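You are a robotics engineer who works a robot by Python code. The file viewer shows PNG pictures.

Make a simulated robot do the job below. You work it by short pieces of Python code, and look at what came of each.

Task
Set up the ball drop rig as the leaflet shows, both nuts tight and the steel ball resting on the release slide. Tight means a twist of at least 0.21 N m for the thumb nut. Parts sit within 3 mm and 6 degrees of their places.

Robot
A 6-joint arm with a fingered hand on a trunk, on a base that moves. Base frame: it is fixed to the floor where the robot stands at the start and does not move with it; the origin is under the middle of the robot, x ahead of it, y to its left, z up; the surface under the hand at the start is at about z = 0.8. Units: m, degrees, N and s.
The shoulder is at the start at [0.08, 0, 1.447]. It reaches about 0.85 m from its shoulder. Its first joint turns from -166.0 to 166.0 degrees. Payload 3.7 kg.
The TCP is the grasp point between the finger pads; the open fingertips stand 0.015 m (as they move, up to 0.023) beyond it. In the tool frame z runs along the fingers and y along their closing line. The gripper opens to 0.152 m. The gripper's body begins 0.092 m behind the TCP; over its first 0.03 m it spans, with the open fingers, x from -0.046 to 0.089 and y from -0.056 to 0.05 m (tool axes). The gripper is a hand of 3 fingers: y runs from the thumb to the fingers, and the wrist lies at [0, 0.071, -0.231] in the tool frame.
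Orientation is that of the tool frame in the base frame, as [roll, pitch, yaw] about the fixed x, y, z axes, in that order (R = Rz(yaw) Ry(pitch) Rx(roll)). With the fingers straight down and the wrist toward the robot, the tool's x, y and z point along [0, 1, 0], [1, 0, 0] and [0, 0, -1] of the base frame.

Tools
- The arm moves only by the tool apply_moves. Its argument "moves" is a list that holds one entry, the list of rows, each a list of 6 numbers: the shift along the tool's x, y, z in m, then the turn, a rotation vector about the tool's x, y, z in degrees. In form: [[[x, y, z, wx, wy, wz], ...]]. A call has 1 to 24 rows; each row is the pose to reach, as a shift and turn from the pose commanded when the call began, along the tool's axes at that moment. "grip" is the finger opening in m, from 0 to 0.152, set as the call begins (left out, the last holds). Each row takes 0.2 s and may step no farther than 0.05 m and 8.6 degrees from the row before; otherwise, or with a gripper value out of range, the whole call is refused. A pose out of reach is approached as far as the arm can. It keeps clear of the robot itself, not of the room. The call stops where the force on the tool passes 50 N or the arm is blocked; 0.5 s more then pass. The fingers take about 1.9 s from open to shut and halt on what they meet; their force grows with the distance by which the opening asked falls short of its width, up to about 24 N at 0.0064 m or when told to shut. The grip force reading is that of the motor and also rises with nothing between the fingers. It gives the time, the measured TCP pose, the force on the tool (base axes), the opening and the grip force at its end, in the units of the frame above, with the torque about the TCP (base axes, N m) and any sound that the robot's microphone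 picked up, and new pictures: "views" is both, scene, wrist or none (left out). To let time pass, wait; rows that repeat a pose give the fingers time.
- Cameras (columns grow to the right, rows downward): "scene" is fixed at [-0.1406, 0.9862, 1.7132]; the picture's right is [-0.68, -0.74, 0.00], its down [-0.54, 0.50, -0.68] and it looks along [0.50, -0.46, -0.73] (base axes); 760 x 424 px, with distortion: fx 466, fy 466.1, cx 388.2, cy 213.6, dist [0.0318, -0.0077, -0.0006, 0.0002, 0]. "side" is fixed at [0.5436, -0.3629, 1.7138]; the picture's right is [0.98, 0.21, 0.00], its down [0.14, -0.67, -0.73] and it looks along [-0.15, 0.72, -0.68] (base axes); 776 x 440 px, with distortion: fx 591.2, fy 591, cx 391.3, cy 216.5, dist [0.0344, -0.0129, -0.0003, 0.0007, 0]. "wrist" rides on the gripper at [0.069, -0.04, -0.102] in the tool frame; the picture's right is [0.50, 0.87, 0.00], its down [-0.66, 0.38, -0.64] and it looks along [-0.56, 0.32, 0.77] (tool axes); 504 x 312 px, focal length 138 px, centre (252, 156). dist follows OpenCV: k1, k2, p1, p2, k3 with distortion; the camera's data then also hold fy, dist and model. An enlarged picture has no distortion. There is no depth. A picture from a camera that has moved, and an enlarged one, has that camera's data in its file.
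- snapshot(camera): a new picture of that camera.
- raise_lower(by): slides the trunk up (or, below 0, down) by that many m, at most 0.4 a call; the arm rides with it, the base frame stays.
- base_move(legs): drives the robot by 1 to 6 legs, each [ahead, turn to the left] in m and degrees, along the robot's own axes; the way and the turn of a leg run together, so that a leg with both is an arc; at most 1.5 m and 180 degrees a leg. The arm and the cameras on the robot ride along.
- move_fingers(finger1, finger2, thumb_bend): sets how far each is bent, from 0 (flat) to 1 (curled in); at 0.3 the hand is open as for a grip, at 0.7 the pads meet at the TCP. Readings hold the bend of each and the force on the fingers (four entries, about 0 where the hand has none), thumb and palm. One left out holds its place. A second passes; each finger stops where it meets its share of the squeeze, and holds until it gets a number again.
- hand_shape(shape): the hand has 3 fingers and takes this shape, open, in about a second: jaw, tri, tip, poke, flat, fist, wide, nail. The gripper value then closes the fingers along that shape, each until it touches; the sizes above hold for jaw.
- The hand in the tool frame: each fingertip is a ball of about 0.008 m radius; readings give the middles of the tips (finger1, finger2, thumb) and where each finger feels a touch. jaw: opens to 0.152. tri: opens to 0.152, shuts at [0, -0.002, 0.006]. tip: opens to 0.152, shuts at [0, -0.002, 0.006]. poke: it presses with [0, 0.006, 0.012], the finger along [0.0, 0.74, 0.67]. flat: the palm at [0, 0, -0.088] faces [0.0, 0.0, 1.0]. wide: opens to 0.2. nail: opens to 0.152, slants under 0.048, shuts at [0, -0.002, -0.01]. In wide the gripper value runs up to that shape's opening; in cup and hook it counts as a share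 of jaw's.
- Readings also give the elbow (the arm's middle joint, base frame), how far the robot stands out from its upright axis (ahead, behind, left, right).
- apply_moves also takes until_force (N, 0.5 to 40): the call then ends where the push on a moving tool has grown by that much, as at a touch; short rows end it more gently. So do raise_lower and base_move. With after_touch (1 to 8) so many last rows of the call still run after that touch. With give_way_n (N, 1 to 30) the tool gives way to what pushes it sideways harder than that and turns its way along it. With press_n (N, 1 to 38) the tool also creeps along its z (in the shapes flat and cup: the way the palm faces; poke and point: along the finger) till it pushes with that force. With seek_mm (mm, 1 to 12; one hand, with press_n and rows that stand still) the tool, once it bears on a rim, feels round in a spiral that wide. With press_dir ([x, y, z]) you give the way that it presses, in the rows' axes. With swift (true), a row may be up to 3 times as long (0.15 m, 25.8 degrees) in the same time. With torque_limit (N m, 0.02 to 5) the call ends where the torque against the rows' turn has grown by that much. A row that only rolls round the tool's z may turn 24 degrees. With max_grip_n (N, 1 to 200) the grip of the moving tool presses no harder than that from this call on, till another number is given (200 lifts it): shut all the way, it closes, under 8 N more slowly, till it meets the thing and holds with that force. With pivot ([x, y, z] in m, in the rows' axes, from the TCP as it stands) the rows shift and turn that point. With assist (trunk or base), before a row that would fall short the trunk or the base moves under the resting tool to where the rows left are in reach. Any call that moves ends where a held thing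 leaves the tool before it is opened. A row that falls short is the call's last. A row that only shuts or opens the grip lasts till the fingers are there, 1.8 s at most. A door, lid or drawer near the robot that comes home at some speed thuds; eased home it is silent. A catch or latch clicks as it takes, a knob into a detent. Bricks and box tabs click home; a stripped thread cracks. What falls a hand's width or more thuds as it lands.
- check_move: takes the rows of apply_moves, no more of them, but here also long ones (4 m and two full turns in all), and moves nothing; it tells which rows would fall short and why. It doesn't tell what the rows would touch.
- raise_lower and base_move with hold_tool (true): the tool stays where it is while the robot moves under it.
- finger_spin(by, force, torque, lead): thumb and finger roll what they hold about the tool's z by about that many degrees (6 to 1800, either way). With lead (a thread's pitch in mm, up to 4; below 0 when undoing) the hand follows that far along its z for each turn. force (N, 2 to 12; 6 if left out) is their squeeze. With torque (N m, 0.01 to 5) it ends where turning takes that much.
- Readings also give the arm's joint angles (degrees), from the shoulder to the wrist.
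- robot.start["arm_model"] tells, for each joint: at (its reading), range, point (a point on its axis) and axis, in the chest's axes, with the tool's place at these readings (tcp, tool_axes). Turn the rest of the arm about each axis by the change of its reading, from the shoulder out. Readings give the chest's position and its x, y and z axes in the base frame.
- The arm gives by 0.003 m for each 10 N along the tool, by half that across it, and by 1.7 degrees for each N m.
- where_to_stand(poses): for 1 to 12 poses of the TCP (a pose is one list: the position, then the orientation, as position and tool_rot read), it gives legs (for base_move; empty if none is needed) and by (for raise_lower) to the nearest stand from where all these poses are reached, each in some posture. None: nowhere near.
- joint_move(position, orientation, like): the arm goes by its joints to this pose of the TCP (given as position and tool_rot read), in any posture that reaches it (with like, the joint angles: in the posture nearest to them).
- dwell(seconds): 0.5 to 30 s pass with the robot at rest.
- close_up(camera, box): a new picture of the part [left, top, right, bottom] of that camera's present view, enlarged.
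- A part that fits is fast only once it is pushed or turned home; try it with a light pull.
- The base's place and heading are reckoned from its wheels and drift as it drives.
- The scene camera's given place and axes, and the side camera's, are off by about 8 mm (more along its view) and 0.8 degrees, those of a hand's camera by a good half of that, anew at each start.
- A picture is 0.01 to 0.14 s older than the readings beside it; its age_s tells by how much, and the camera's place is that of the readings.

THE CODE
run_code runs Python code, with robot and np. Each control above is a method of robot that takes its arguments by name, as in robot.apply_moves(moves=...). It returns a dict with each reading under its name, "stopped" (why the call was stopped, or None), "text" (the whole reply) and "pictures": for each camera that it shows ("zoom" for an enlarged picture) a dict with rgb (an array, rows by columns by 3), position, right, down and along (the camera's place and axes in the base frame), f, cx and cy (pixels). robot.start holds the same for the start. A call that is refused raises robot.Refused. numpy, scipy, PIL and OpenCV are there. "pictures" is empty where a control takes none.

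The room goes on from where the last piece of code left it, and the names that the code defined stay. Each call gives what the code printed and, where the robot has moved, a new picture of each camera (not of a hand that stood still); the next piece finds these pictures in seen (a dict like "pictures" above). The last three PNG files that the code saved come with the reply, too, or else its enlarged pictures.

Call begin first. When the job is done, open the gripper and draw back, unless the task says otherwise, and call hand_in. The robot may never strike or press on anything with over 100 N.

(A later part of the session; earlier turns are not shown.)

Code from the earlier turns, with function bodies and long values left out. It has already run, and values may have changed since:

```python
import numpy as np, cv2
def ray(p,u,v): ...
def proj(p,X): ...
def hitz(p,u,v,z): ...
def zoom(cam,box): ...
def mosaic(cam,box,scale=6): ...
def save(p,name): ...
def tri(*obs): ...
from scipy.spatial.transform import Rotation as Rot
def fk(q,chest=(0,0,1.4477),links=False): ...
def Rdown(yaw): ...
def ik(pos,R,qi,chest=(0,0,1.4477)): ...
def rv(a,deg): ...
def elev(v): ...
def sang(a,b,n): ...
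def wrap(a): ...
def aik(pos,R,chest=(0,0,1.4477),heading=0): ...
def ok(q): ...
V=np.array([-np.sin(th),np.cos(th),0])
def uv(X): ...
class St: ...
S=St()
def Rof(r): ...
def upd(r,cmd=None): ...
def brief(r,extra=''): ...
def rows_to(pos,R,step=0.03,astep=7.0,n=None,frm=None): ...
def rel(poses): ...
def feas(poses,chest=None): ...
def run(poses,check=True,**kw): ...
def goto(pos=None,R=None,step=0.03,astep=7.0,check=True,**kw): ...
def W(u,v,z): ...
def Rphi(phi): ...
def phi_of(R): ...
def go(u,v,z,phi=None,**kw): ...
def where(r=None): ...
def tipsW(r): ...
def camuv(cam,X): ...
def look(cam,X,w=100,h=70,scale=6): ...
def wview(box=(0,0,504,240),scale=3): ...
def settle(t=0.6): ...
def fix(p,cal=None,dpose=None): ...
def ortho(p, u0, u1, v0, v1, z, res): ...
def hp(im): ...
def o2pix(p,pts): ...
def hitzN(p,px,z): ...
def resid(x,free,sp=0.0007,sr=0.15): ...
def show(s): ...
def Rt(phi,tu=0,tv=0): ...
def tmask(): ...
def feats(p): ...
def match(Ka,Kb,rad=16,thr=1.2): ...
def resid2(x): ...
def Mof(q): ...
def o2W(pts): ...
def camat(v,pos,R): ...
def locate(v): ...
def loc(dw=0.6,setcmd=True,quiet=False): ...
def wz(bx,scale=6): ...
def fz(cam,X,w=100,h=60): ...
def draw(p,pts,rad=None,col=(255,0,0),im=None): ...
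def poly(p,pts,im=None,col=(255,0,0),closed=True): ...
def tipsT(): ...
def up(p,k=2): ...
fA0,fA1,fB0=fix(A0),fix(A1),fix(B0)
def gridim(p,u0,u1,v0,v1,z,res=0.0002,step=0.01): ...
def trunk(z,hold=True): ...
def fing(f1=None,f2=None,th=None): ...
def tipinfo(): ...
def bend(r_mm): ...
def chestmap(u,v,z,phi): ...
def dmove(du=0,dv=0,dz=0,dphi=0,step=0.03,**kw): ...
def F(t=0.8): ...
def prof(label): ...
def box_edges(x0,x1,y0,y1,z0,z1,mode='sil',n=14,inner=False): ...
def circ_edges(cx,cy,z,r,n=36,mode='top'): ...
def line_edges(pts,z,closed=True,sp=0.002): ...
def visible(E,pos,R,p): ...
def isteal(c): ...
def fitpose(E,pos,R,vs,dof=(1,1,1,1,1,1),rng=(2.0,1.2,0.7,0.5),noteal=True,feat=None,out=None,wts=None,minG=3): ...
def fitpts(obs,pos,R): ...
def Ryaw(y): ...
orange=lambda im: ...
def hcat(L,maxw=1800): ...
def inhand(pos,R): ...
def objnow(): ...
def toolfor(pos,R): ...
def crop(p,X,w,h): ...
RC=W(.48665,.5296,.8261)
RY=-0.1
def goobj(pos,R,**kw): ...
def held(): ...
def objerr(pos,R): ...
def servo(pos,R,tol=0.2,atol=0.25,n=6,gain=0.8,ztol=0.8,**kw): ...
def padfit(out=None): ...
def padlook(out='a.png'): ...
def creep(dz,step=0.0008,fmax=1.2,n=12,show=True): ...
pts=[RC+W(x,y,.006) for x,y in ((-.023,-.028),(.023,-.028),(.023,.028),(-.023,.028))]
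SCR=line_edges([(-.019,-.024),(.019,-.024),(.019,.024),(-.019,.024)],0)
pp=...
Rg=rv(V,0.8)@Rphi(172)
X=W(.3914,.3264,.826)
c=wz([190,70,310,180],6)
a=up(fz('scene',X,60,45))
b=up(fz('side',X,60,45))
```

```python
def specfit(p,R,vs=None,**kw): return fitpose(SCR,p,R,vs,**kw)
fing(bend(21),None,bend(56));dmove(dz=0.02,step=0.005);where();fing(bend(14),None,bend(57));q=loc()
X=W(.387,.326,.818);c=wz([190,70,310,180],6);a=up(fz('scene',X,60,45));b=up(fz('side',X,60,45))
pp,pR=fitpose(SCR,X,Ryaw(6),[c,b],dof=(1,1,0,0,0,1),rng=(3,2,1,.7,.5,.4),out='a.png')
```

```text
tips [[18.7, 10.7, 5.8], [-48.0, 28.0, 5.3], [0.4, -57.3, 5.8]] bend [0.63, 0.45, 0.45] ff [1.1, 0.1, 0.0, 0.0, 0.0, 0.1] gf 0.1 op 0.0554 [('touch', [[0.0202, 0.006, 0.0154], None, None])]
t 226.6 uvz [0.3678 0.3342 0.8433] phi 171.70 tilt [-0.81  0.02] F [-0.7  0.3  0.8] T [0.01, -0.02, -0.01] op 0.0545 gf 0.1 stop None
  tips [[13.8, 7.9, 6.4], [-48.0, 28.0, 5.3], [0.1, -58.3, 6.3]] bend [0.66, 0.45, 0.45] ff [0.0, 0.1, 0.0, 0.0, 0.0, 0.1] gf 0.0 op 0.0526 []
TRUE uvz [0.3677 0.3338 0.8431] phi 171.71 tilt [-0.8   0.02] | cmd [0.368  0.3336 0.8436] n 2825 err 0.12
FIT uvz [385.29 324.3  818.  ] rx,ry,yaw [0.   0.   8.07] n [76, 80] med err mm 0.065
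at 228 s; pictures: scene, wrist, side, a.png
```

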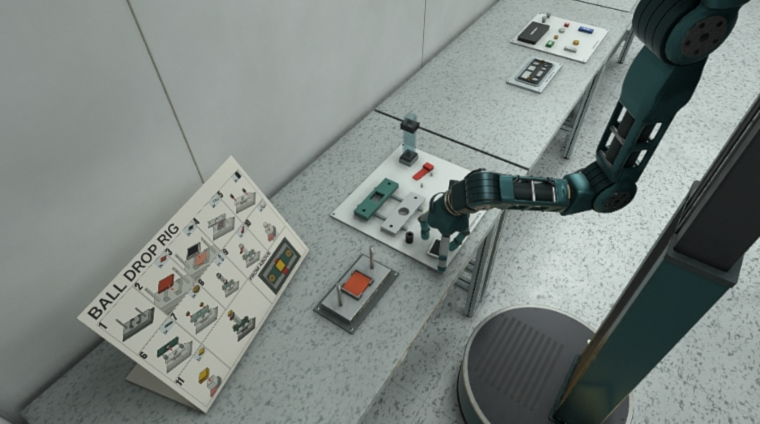

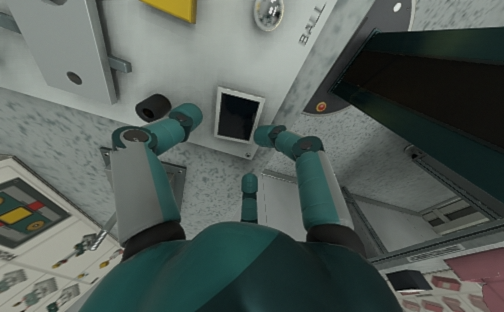

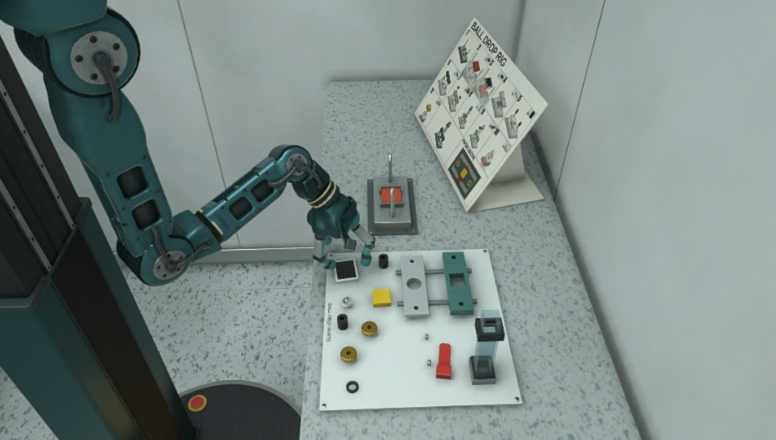

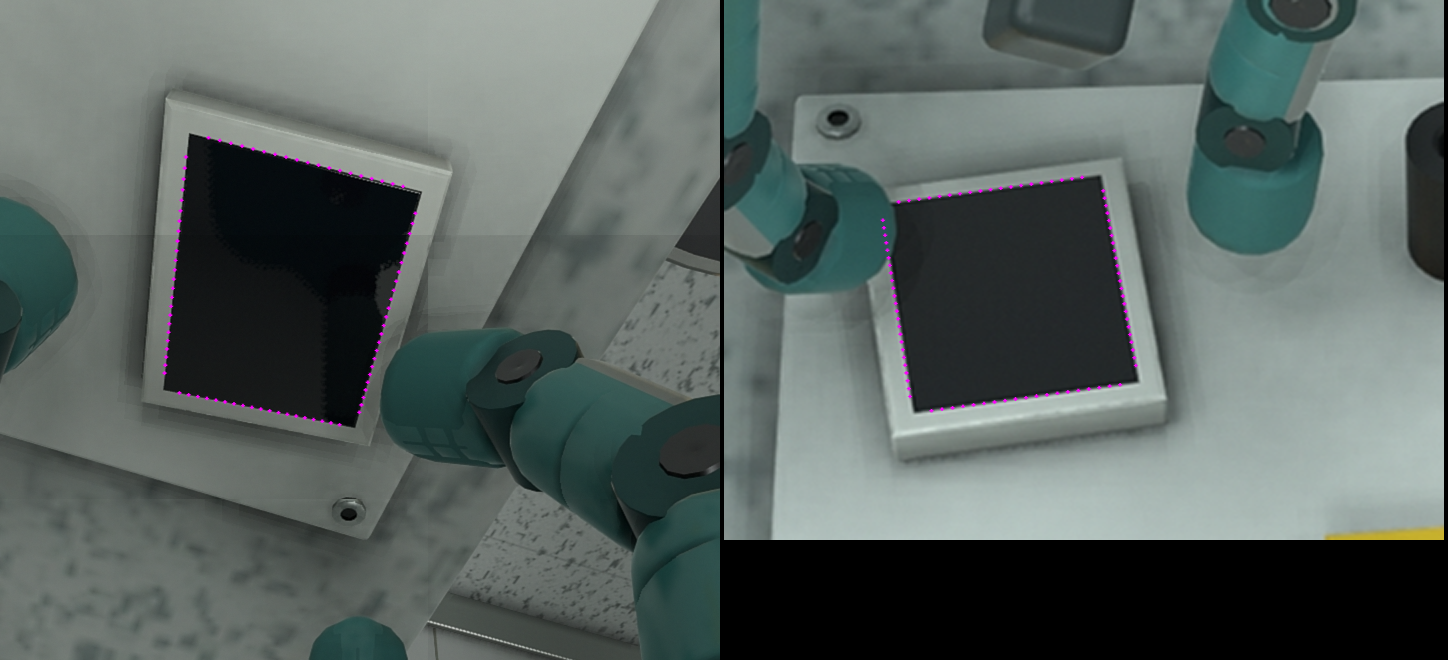

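```python
def servo_tool(pos,R,**kw):
    S.obj=(np.zeros(3),np.eye(3));return servo(pos,R,**kw)
fing(bend(12),None,bend(59))
Rg=rv(V,0.8)@Rphi(176)
goto(W(0.3612,0.3326,0.834),Rg,max_grip_n=10);q=loc();tipinfo()
servo_tool(W(0.3612,0.3326,0.8247),Rg,tol=0.6,atol=0.5,ztol=0.35,n=5);tipinfo()
fing(None,None,bend(52));settle(1.0);tipinfo();print(F())
fing(None,None,bend(48));settle(1.0);tipinfo();print(F())
loc(0,setcmd=False)
X=W(.387,.326,.818);c=wz([190,70,310,180],6);b=up(fz('side',X,60,45))
pp,pR=fitpose(SCR,pp,pR,[c,b],rng=(3,2,1,.7,.5,.4),out='a.png')
```

```text
tips [[10.3, 5.9, 5.7], [-48.0, 28.0, 5.3], [-0.3, -58.9, 6.1]] bend [0.68, 0.45, 0.44] ff [0.0, 0.1, 0.0, 0.1, 0.1, 0.1] gf 0.1 op 0.0514 []
TRUE uvz [0.3619 0.3322 0.8336] phi 175.71 tilt [-0.79 -0.04] | cmd [0.3612 0.3326 0.834 ] n 2594 err 0.13
  tips [[10.3, 5.9, 5.7], [-48.0, 28.0, 5.3], [-0.3, -58.9, 6.1]] bend [0.68, 0.45, 0.44] ff [0.0, 0.0, 0.1, 0.0, 0.0, 0.0] gf 0.1 op 0.0515 []
   err mm [ 0.78 -0.28  8.85] deg [-0.04 -0.   -0.29] F [ 0.4  0.6 -0.3]
   err mm [-0.4   0.21  0.11] deg [-0.04 -0.    0.21] F [ 0.4  0.1 -0.6]
  tips [[10.3, 5.9, 5.7], [-48.0, 28.0, 5.3], [-0.3, -58.9, 6.1]] bend [0.68, 0.45, 0.44] ff [0.0, 0.0, 0.0, 0.1, 0.0, 0.1] gf 0.1 op 0.0515 []
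  tips [[11.1, 5.7, 7.0], [-48.0, 28.0, 5.3], [-0.3, -50.3, 6.0]] bend [0.67, 0.45, 0.47] ff [1.6, 0.1, 0.1, 0.0, 1.3, 0.0] gf 1.2 op 0.0436 [('touch', [[0.0103, 0.0007, 0.0106], None, [0.0011, -0.0449, 0.0089]])]
  tips [[10.6, 5.3, 6.3], [-48.0, 28.0, 5.3], [0.1, -52.0, 6.0]] bend [0.68, 0.45, 0.46] ff [1.5, 0.0, 0.0, 0.0, 1.1, 0.0] gf 1.1 op 0.0437 [('touch', [[0.0096, 0.0003, 0.0097], None, [0.0008, -0.0446, 0.0085]])]
[ 0.1374 -0.1898  0.77  ]
  tips [[13.2, 7.5, 7.2], [-48.0, 28.0, 5.3], [0.2, -47.2, 6.9]] bend [0.66, 0.45, 0.5] ff [5.3, 0.1, 0.0, 0.1, 4.9, 0.0] gf 5.2 op 0.0407 [('touch', [[0.0106, 0.0028, 0.0106], None, [0.0017, -0.042, 0.0099]])]
  tips [[13.2, 7.5, 7.2], [-48.0, 28.0, 5.3], [0.2, -47.2, 6.9]] bend [0.66, 0.45, 0.5] ff [5.2, 0.0, 0.0, 0.0, 4.8, 0.0] gf 5.5 op 0.0407 [('touch', [[0.0109, 0.003, 0.0111], None, [0.0008, -0.0418, 0.0101]])]
[0.4133 0.2043 2.52  ]
TRUE uvz [0.3612 0.3331 0.8259] phi 176.19 tilt [-0.7  -0.05] | cmd [0.3608 0.3328 0.8248] n 2049 err 0.13
FIT uvz [384.24 324.59 817.75] rx,ry,yaw [ 0.04 -0.25 11.48] n [46, 48] med err mm 0.038
at 238 s; pictures: scene, wrist, side, a.png
```

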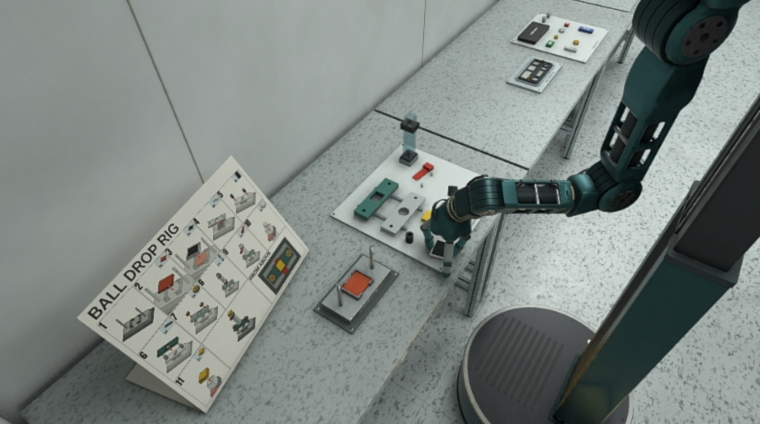

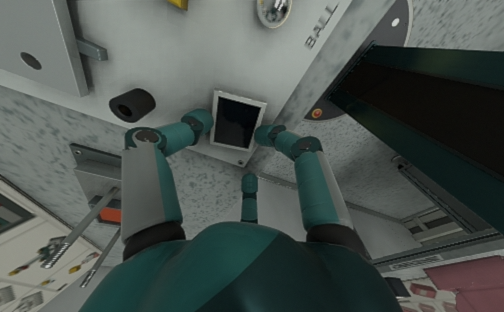

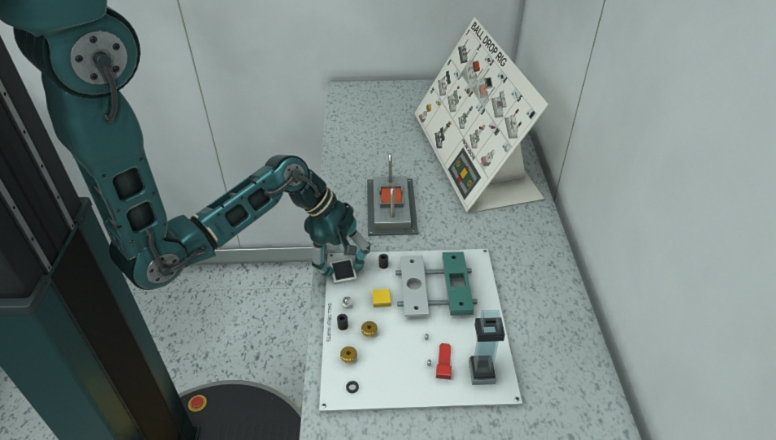

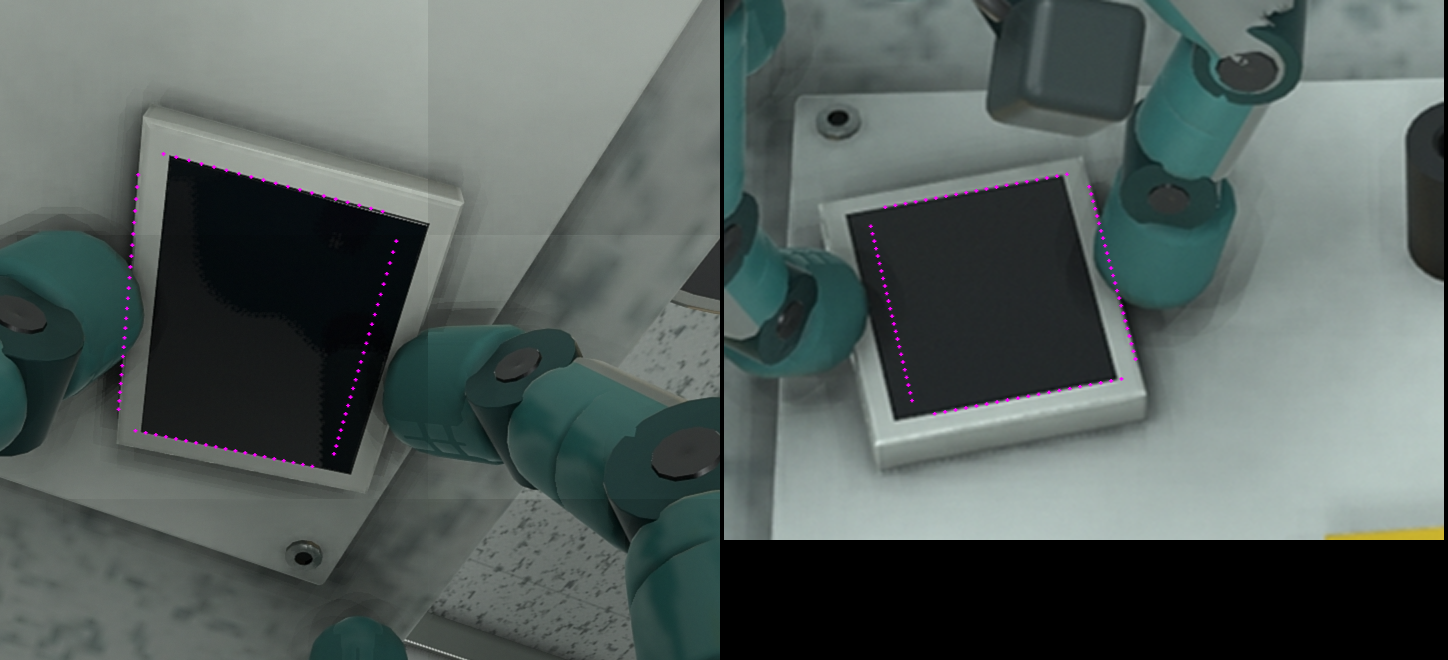

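```python
r=dmove(dz=0.011,step=0.0015);print(r['stopped']);tipinfo()
for k in range(2): settle(1.0);tipinfo()
q=loc()
X=W(.382,.324,.825);c=wz([190,70,310,180],6);a=up(fz('scene',X,60,45));b=up(fz('side',X,60,45));save(hcat([c,a,b],2300)[:,:1990],'a.png');save(b,'b.png')
```

```text
stopped in row 6: the held thing left the tool; the commanded pose is now the measured one
  tips [[9.7, 6.3, 5.6], [-48.0, 28.0, 5.3], [-0.5, -48.5, 5.7]] bend [0.68, 0.45, 0.49] ff [0.1, 0.0, 0.1, 0.0, 0.1, 0.0] gf 0.0 op 0.0404 []
  tips [[9.7, 6.3, 5.6], [-48.0, 28.0, 5.3], [-0.5, -48.5, 5.7]] bend [0.68, 0.45, 0.49] ff [0.0, 0.0, 0.0, 0.1, 0.0, 0.0] gf 0.0 op 0.0402 []
  tips [[9.7, 6.3, 5.6], [-48.0, 28.0, 5.3], [-0.5, -48.5, 5.7]] bend [0.68, 0.45, 0.49] ff [0.1, 0.0, 0.0, 0.1, 0.1, 0.1] gf 0.0 op 0.0402 []
TRUE uvz [0.3603 0.3328 0.8299] phi 176.21 tilt [-0.79 -0.04] | cmd [0.3598 0.3333 0.8289] n 2300 err 0.13
at 242 s; pictures: scene, wrist, side, a.png, b.png
```

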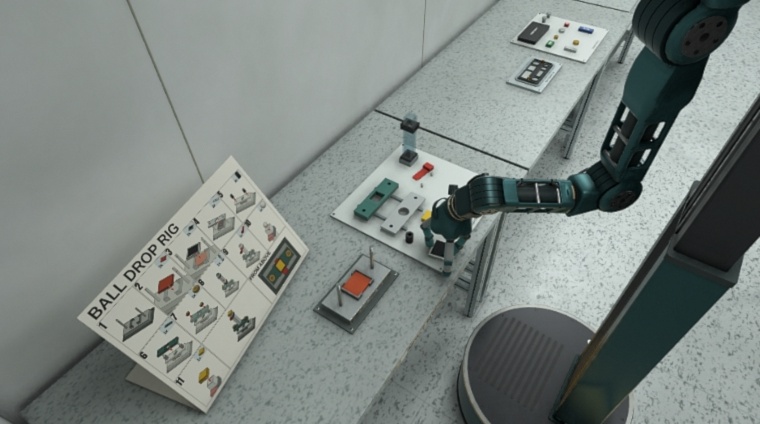

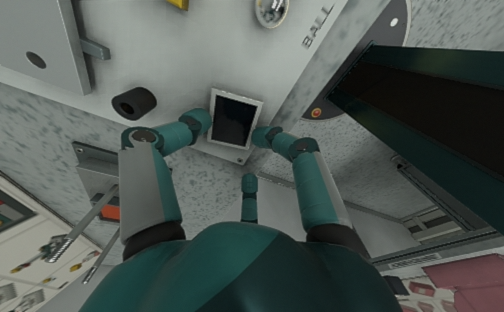

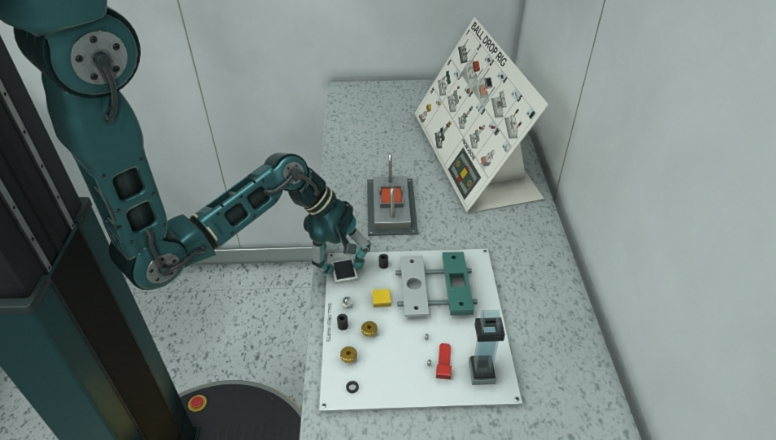

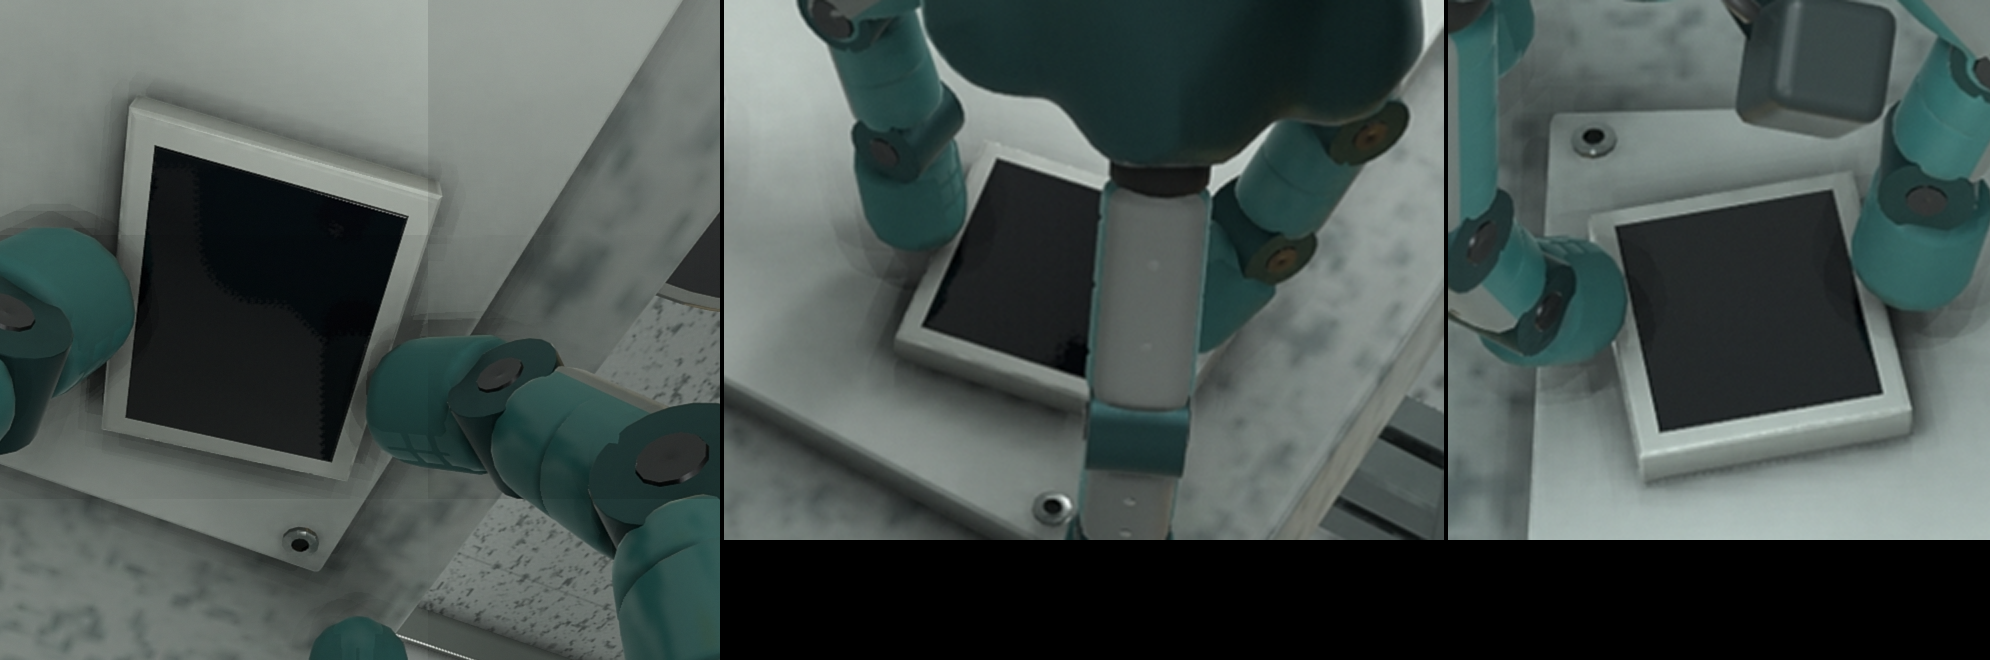

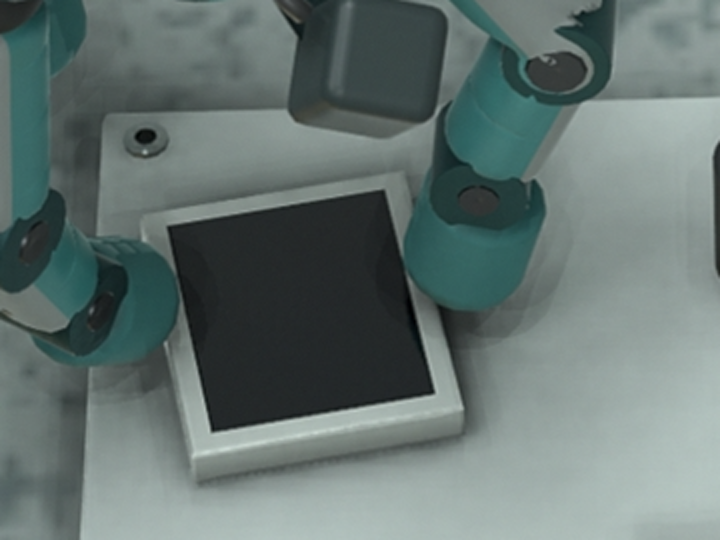

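```python
dark=lambda im: 120*np.clip((im.mean(-1)-35)/45,0,1)
fing(None,None,bend(57));dmove(dz=0.008,step=0.004);q=loc()
X=W(.382,.324,.818);c=wz([190,70,310,180],6);b=up(fz('side',X,60,45))
pp,pR=fitpose(SCR,W(.382,.324,.818),Ryaw(11),[c,b],dof=(1,1,0,0,0,1),rng=(3,2,1,.7,.5,.4),out='a.png')
```

```text
tips [[9.7, 6.3, 5.6], [-48.0, 28.0, 5.3], [-0.5, -57.2, 5.8]] bend [0.68, 0.45, 0.45] ff [0.0, 0.0, 0.0, 0.0, 0.0, 0.0] gf 0.0 op 0.0488 []
TRUE uvz [0.36   0.3327 0.8374] phi 176.21 tilt [-0.8  -0.04] | cmd [0.3603 0.3328 0.8379] n 2621 err 0.13
FIT uvz [382.41 324.78 818.  ] rx,ry,yaw [ 0.    0.   10.79] n [78, 80] med err mm 0.048
at 244 s; pictures: scene, wrist, side, a.png
```

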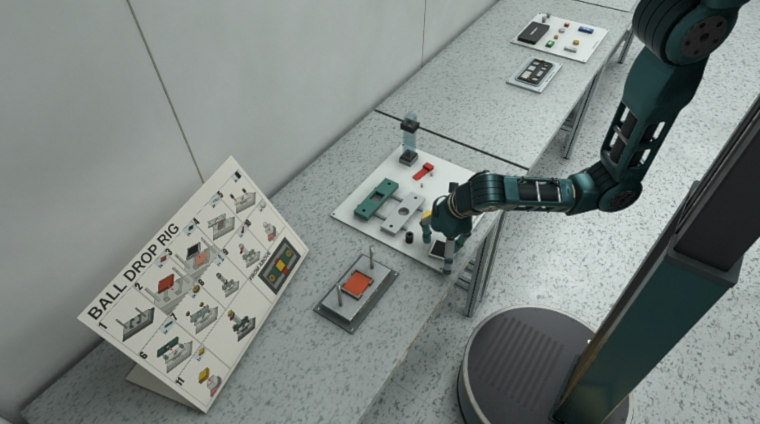

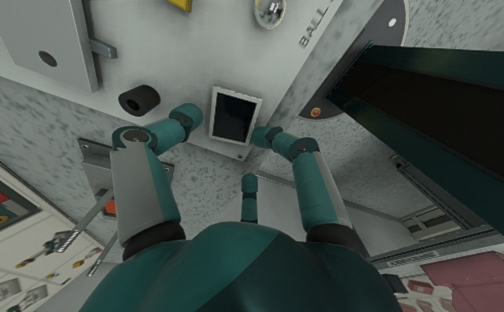

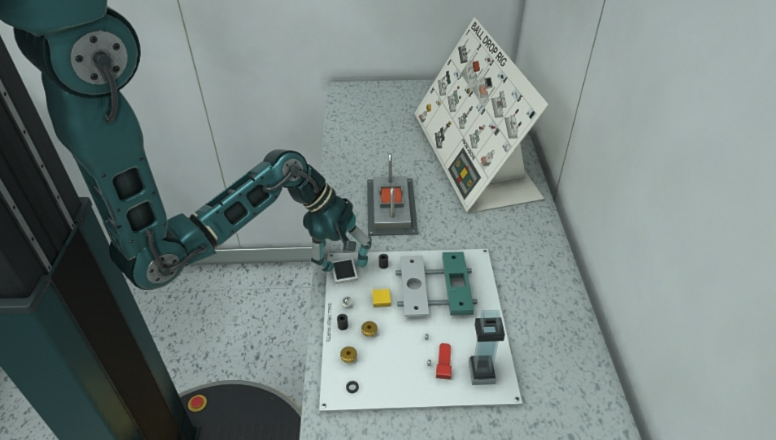

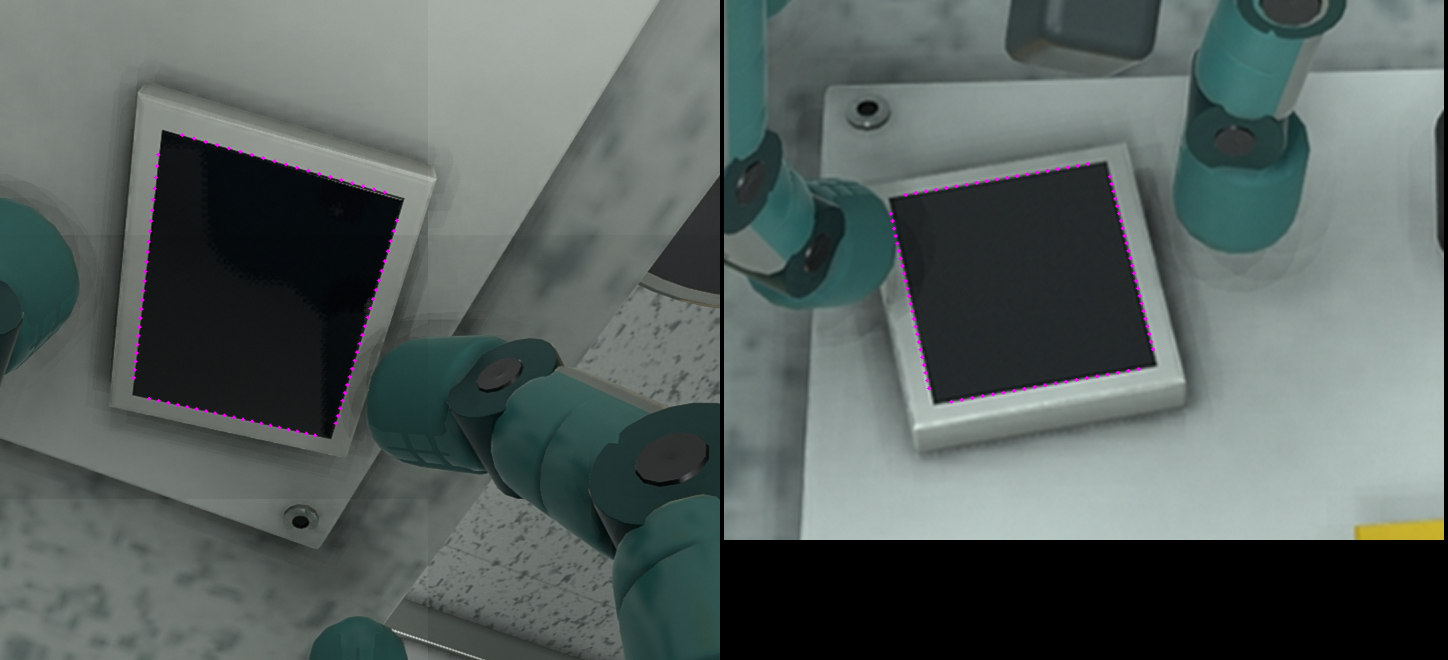

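```python
Rg=rv(V,1.0)@Rphi(177.8)
goto(W(0.3577,0.3305,0.834),Rg,max_grip_n=14);q=loc()
servo_tool(W(0.3577,0.3305,0.8255),Rg,tol=0.6,atol=0.5,ztol=0.8,n=5)
creep(0.005,step=0.0007,fmax=2.2);loc(0,setcmd=False);tipinfo()
fing(None,None,bend(52));settle(1.0);tipinfo();print(F())
fing(None,None,bend(49.5));settle(1.0);tipinfo();print(F())
loc(0,setcmd=False)
c=wz([190,70,310,180],6);b=up(fz('side',X,60,45))
pp,pR=fitpose(SCR,pp-W(.001,0,0),pR,[c,b],rng=(2,1,.7,.5,.4),out='a.png')
```

```text
TRUE uvz [0.3575 0.3311 0.8343] phi 177.70 tilt [-0.79 -0.06] | cmd [0.3577 0.3305 0.834 ] n 2186 err 0.13
   err mm [-0.16  0.57  8.87] deg [-0.06 -0.2  -0.09] F [-0.2 -0.   0.2]
   err mm [ 0.21 -0.2  -0.1 ] deg [-0.07 -0.21 -0.09] F [0.1 0.2 0.4]
0.8247 [ 0.2  0.1 -0.2] [0.1, 0.0, 0.1, 0.1, 0.0, 0.1]
0.824 [ 0.1  0.4 -0.3] [0.0, 0.0, 0.0, 0.1, 0.0, 0.1]
0.8233 [ 0.1 -0.1  0.1] [0.0, 0.0, 0.1, 0.0, 0.1, 0.0]
0.8226 [-0.1  0.2 -0.2] [0.1, 0.0, 0.0, 0.1, 0.0, 0.0]
0.8219 [-0.3  0.2  2.1] [4.0, 0.0, 0.0, 0.0, 0.0, 0.1]
0.8212 [-0.3 -1.1  3.8] [5.2, 0.0, 0.0, 0.0, 0.0, 0.1]
TRUE uvz [0.358  0.3288 0.8233] phi 177.73 tilt [-0.9   0.13] | cmd [0.3579 0.3303 0.8212] n 1951 err 0.13
  tips [[9.8, 5.4, 6.4], [-48.0, 28.0, 5.3], [0.1, -57.7, 5.6]] bend [0.68, 0.45, 0.45] ff [5.2, 0.0, 0.0, 0.0, 0.0, 0.1] gf 2.1 op 0.0491 [('touch', [[0.0111, 0.0022, 0.0145], None, None])]
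  tips [[11.9, 7.1, 6.5], [-48.0, 28.0, 5.3], [-0.1, -50.8, 6.0]] bend [0.67, 0.45, 0.48] ff [4.1, 0.0, 0.0, 0.0, 4.1, 0.0] gf 4.1 op 0.0439 [('touch', [[0.01, 0.0014, 0.0124], None, [0.0015, -0.0484, 0.0109]])]
  tips [[9.1, 5.2, 5.5], [-48.0, 28.0, 5.3], [-0.1, -53.2, 7.2]] bend [0.69, 0.45, 0.48] ff [1.8, 0.0, 0.0, 0.1, 5.8, 0.0] gf 3.7 op 0.0443 [('touch', [[0.008, -0.002, 0.0095], None, [0.0009, -0.0538, 0.0127]])]
[ 0.4351 -0.3173  3.86  ]
  tips [[12.7, 7.4, 6.4], [-48.0, 28.0, 5.3], [0.4, -48.1, 4.4]] bend [0.66, 0.45, 0.47] ff [7.1, 0.1, 0.0, 0.0, 5.2, 0.0] gf 6.4 op 0.0426 [('touch', [[0.0117, 0.0018, 0.0104], None, [0.0013, -0.043, 0.0063]])]
  tips [[12.7, 7.4, 6.4], [-48.0, 28.0, 5.3], [0.4, -48.1, 4.4]] bend [0.66, 0.45, 0.47] ff [7.1, 0.0, 0.0, 0.0, 5.3, 0.1] gf 6.5 op 0.0426 [('touch', [[0.0121, 0.0026, 0.0095], None, [0.0023, -0.0427, 0.0068]])]
[0.4047 0.9804 3.29  ]
TRUE uvz [0.3584 0.3301 0.8232] phi 177.74 tilt [-0.98  0.24] | cmd [0.3579 0.3303 0.8212] n 1839 err 0.13
FIT uvz [381.24 325.82 818.31] rx,ry,yaw [ 0.09 -1.57 14.73] n [46, 49] med err mm 0.043
at 259 s; pictures: scene, wrist, side, a.png
```

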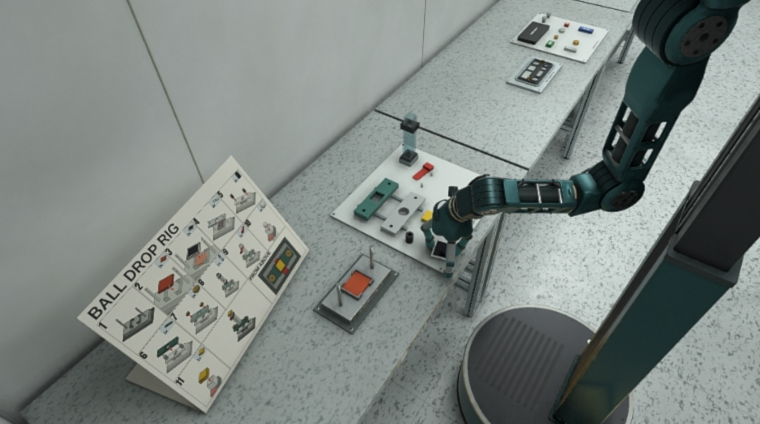

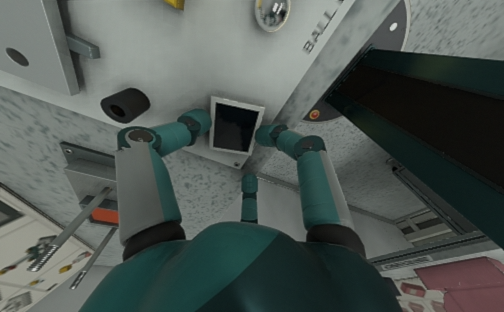

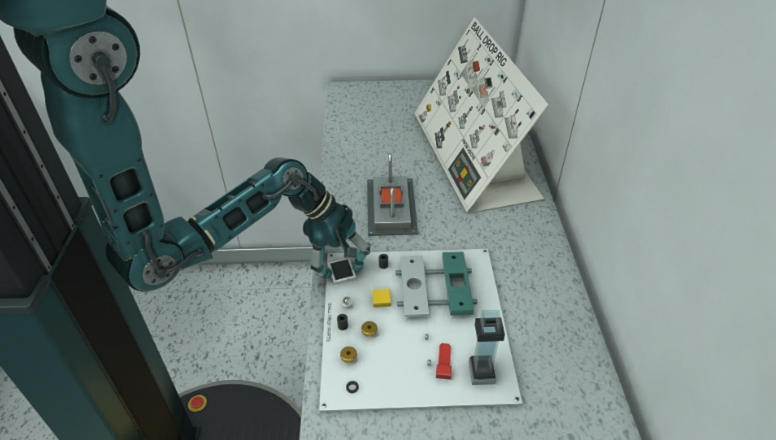

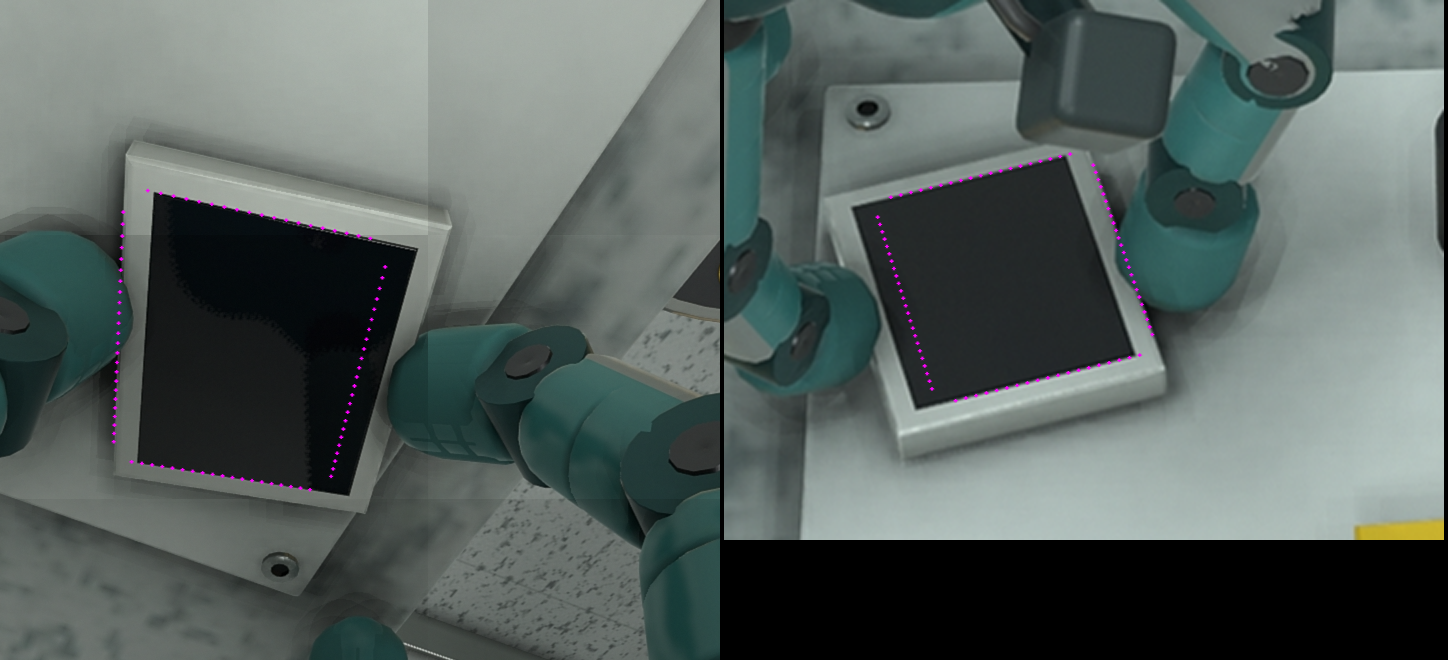

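```python
for k in range(4):
    r=dmove(dz=0.0025,step=0.001);print(r['stopped']);tipinfo()
    if r['stopped']: break
for k in range(2): settle(1.0);tipinfo()
q=loc()
X=W(.378,.325,.823);c=wz([190,70,310,180],6);a=up(fz('scene',X,60,45));b=up(fz('side',X,60,45))
pp,pR=fitpose(SCR,W(.3775,.325,.8185)+(q['tcp']-W(.3584,.3301,.824)),Ryaw(14.7),[c,b],rng=(2.5,2,1,.7,.5,.4),out='a.png',feat=dark)
```

```text
None
  tips [[14.1, 7.8, 7.2], [-48.0, 28.0, 5.3], [0.3, -50.1, 6.3]] bend [0.66, 0.45, 0.48] ff [1.2, 0.0, 0.0, 0.0, 1.0, 0.0] gf 0.9 op 0.0447 [('touch', [[0.012, 0.0013, 0.0096], None, [0.0015, -0.0447, 0.0076]])]
None
  tips [[8.5, 5.3, 6.4], [-48.0, 28.0, 5.3], [-0.1, -51.4, 6.8]] bend [0.69, 0.45, 0.49] ff [2.4, 0.0, 0.0, 0.1, 2.5, 0.0] gf 2.5 op 0.0419 [('touch', [[0.0077, -0.0001, 0.0124], None, [0.0, -0.0446, 0.0087]])]
None
  tips [[7.5, 5.9, 7.1], [-48.0, 28.0, 5.3], [-0.1, -51.4, 6.8]] bend [0.69, 0.45, 0.49] ff [2.5, 0.0, 0.0, 0.0, 2.3, 0.0] gf 2.3 op 0.042 [('touch', [[0.0088, -0.0001, 0.0149], None, [0.0009, -0.0443, 0.0084]])]
None
  tips [[7.5, 5.9, 7.1], [-48.0, 28.0, 5.3], [-0.1, -51.4, 6.8]] bend [0.69, 0.45, 0.49] ff [2.3, 0.0, 0.0, 0.0, 2.4, 0.0] gf 2.1 op 0.042 [('touch', [[0.0089, 0.0005, 0.0151], None, [0.0007, -0.0447, 0.0092]])]
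  tips [[7.5, 5.9, 7.1], [-48.0, 28.0, 5.3], [-0.1, -51.4, 6.8]] bend [0.69, 0.45, 0.49] ff [2.4, 0.0, 0.1, 0.0, 2.2, 0.0] gf 2.7 op 0.042 [('touch', [[0.0091, 0.0001, 0.0145], None, [0.001, -0.0445, 0.0088]])]
  tips [[7.5, 5.9, 7.1], [-48.0, 28.0, 5.3], [-0.1, -51.4, 6.8]] bend [0.69, 0.45, 0.49] ff [2.4, 0.0, 0.0, 0.0, 2.3, 0.1] gf 2.1 op 0.042 [('touch', [[0.0086, 0.0007, 0.0149], None, [0.0008, -0.0448, 0.0092]])]
TRUE uvz [0.3579 0.3297 0.8311] phi 177.73 tilt [-1.08  0.27] | cmd [0.3579 0.3303 0.8312] n 2068 err 0.13
FIT uvz [379.16 326.95 821.9 ] rx,ry,yaw [-1.96 -3.62  8.63] n [57, 76] med err mm 0.041
at 266 s; pictures: scene, wrist, side, a.png
```

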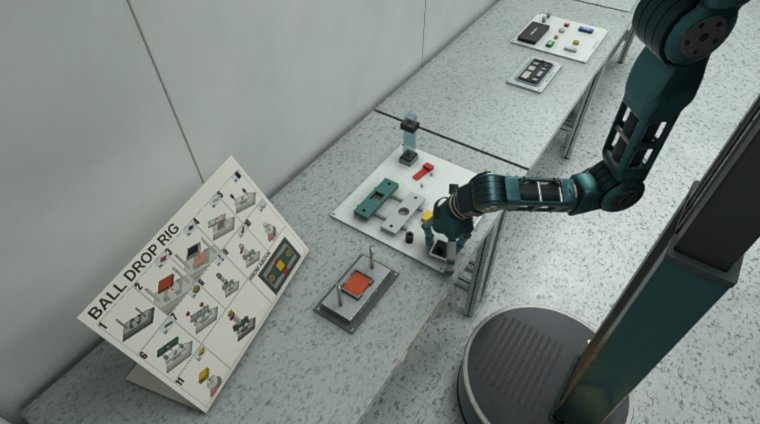

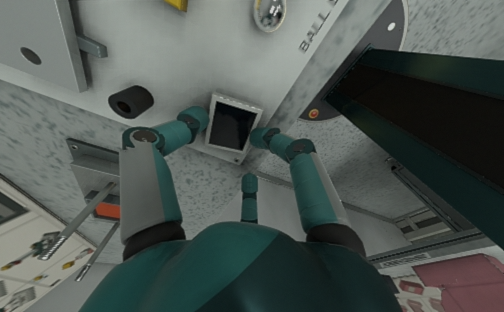

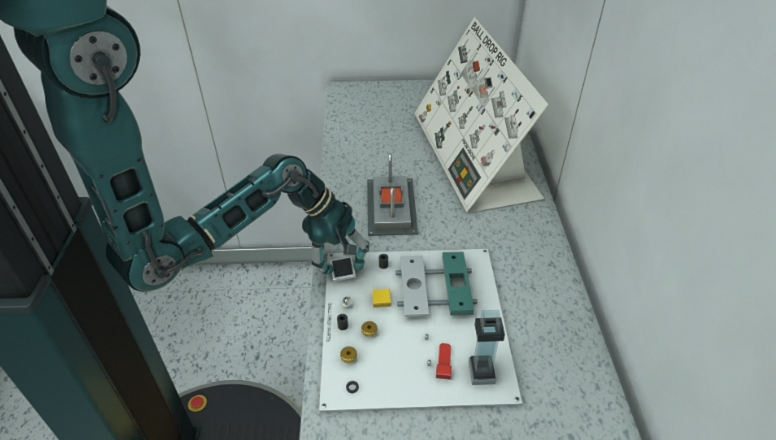

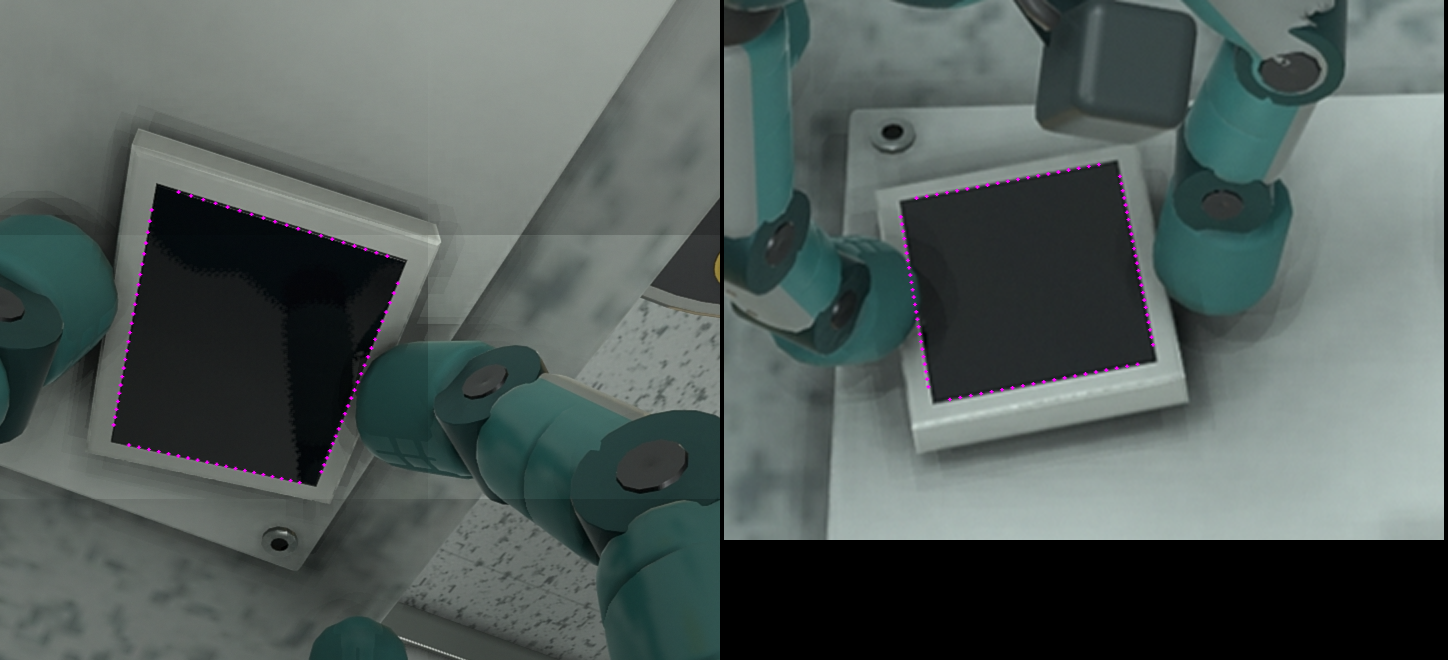

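```python
inhand(pp,pR);o0=S.obj
def specin(out=None,vs=None):
    c=wz([200,85,285,160],6);p,R=fitpose(SCR,*objnow(),[c]+(vs or []),rng=(1.5,1,.7,.5,.4),out=out,feat=dark);inhand(p,R)
    print('   in hand',(S.obj[0]*1000).round(2),Rot.from_matrix(o0[1].T@S.obj[1]).as_rotvec(degrees=True).round(2));return p,R
specin()
P0,R0=S.cmd
ps=[(P0+W(*d),R0) for d in [(0,0,.003),(.012,0,.003),(0,0,.003),(0,-.012,.003),(0,0,.008),(0,0,.002),(0,0,.010),(0,0,.002)]]
r=run(ps*2);print(r['stopped']);settle(3);tipinfo();loc();pp,pR=specin('a.png')
```

```text
FIT uvz [379.15 326.7  822.08] rx,ry,yaw [-1.3  -3.81  8.65] n [72] med err mm 0.009
   in hand [  2.17 -21.51   8.62] [ 0.66 -0.19  0.01]
None
  tips [[7.5, 5.9, 7.1], [-48.0, 28.0, 5.3], [-0.1, -51.4, 6.8]] bend [0.69, 0.45, 0.49] ff [2.4, 0.0, 0.0, 0.0, 2.3, 0.1] gf 2.8 op 0.042 [('touch', [[0.0083, 0.0002, 0.0152], None, [0.0013, -0.0449, 0.0089]])]
TRUE uvz [0.3589 0.3298 0.8333] phi 177.72 tilt [-1.07  0.27] | cmd [0.3579 0.3297 0.8331] n 2185 err 0.13
FIT uvz [380.1  326.82 824.15] rx,ry,yaw [-1.89 -3.76  8.63] n [69] med err mm 0.003
   in hand [  2.13 -21.51   8.73] [ 0.07 -0.12 -0.  ]
at 273 s; pictures: scene, wrist, side, a.png
```

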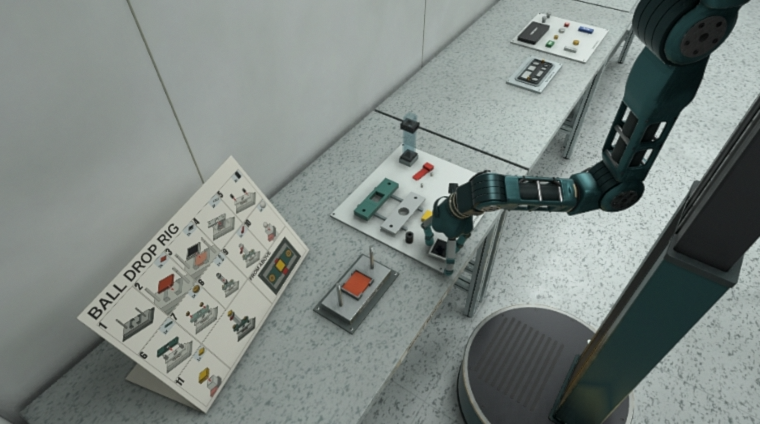

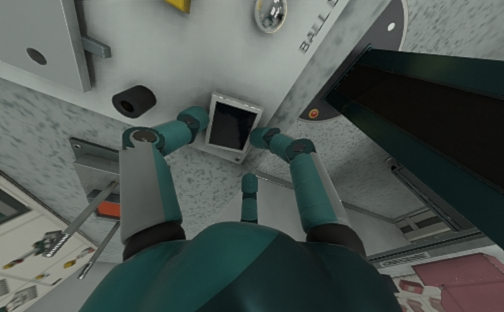

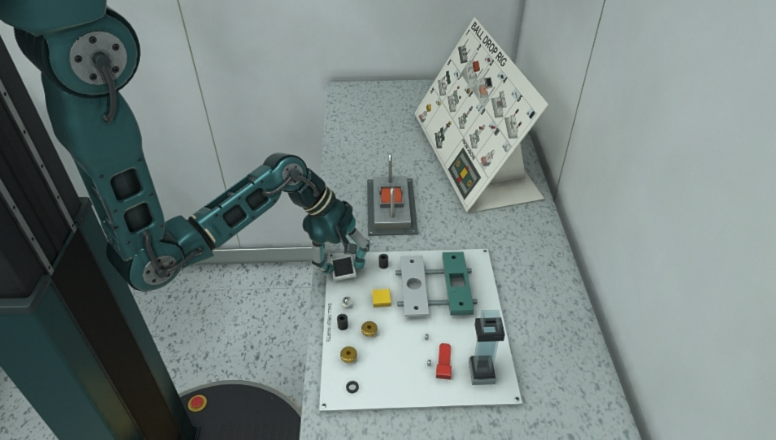

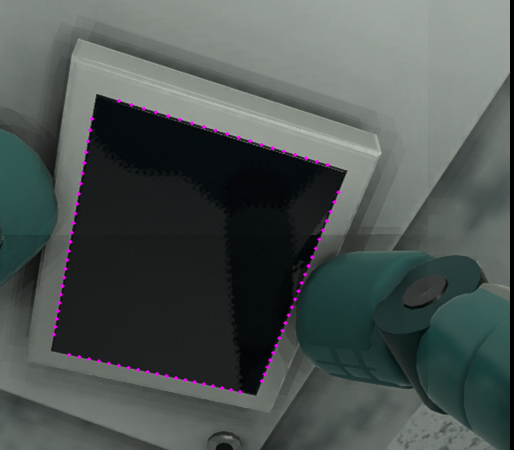

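```python
for P,R in [(W(.382,.335,.835),Ryaw(5)),(W(.385,.5296,.838),Ryaw(RY)),(W(.40,.5296,.858),Ryaw(RY)),(W(.48665,.5296,.856),Ryaw(RY))]:
    goobj(P,R,step=0.01,astep=2);tipinfo()
    if not held() or S.last['stopped']: print('STOP',S.last['stopped']);break
q=loc()
a=up(fz('scene',RC+[0,0,.025],70,50));b=up(fz('side',RC+[0,0,.025],70,50))
pp,pR=specin('a.png',[a,b])
servo(W(.48665,.5296,.849),Ryaw(RY),tol=0.25,atol=0.35,ztol=0.6,n=9)
```

```text
tips [[7.5, 5.9, 7.1], [-48.0, 28.0, 5.3], [-0.1, -51.4, 6.8]] bend [0.69, 0.45, 0.49] ff [2.4, 0.0, 0.0, 0.0, 2.3, 0.0] gf 1.8 op 0.042 [('touch', [[0.0083, -0.0003, 0.0148], None, [0.0007, -0.0449, 0.0083]])]
  tips [[7.5, 5.9, 7.1], [-48.0, 28.0, 5.3], [-0.2, -51.2, 6.9]] bend [0.69, 0.45, 0.49] ff [2.4, 0.1, 0.1, 0.0, 2.1, 0.0] gf 2.5 op 0.042 [('touch', [[0.0088, -0.0002, 0.0153], None, [0.0012, -0.0448, 0.0086]])]
  tips [[7.5, 5.9, 7.1], [-48.0, 28.0, 5.3], [-0.2, -51.2, 6.9]] bend [0.69, 0.45, 0.49] ff [2.4, 0.1, 0.0, 0.1, 2.1, 0.0] gf 2.3 op 0.042 [('touch', [[0.0091, -0.0003, 0.0155], None, [0.0013, -0.046, 0.0088]])]
  tips [[7.5, 5.9, 7.1], [-48.0, 28.0, 5.3], [-0.2, -51.2, 6.9]] bend [0.69, 0.45, 0.49] ff [2.3, 0.0, 0.0, 0.0, 2.2, 0.0] gf 2.2 op 0.042 [('touch', [[0.009, 0.0001, 0.0154], None, [0.0015, -0.0453, 0.0086]])]
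TRUE uvz [0.465  0.5356 0.8652] phi 169.16 tilt [-4.79  2.21] | cmd [0.4667 0.5354 0.8667] n 2265 err 0.16
FIT uvz [484.9  529.89 854.49] rx,ry,yaw [-1.85  0.04 -0.1 ] n [63, 35, 71] med err mm 0.045
   in hand [  2.02 -21.48   8.82] [-1.67 -0.1  -0.06]
   err mm [-1.86  0.33  5.6 ] deg [-1.84  0.04  0.  ] F [-0.8  0.3 -0.5]
   err mm [ 0.33 -0.08  0.49] deg [-0.26  0.09  0.03] F [ 0.1  0.1 -0.5]
   err mm [ 0.25 -0.03  0.15] deg [-0.27  0.1   0.03] F [-0.4  0.   0. ]
   err mm [ 0.38  0.5  -0.12] deg [ 0.41 -0.04  0.03] F [-0.2  0.2 -0.6]
   err mm [-0.36 -0.19 -0.11] deg [-0.   -0.3   0.03] F [ 0.1  0.1 -0.1]
   err mm [-0.17 -0.59  0.1 ] deg [0.09 0.16 0.04] F [ 0.2  0.1 -0.5]
   err mm [-0.64  0.38 -0.09] deg [0.08 0.17 0.05] F [ 0.2  0.  -0.3]
   err mm [ 1.03  0.31 -0.25] deg [-0.31 -0.12  0.05] F [-0.2 -0.3 -0.2]
   err mm [0.02 0.03 0.3 ] deg [0.08 0.18 0.05] F [-0.3 -0.1 -0.2]
at 291 s; pictures: scene, wrist, side, a.png
```

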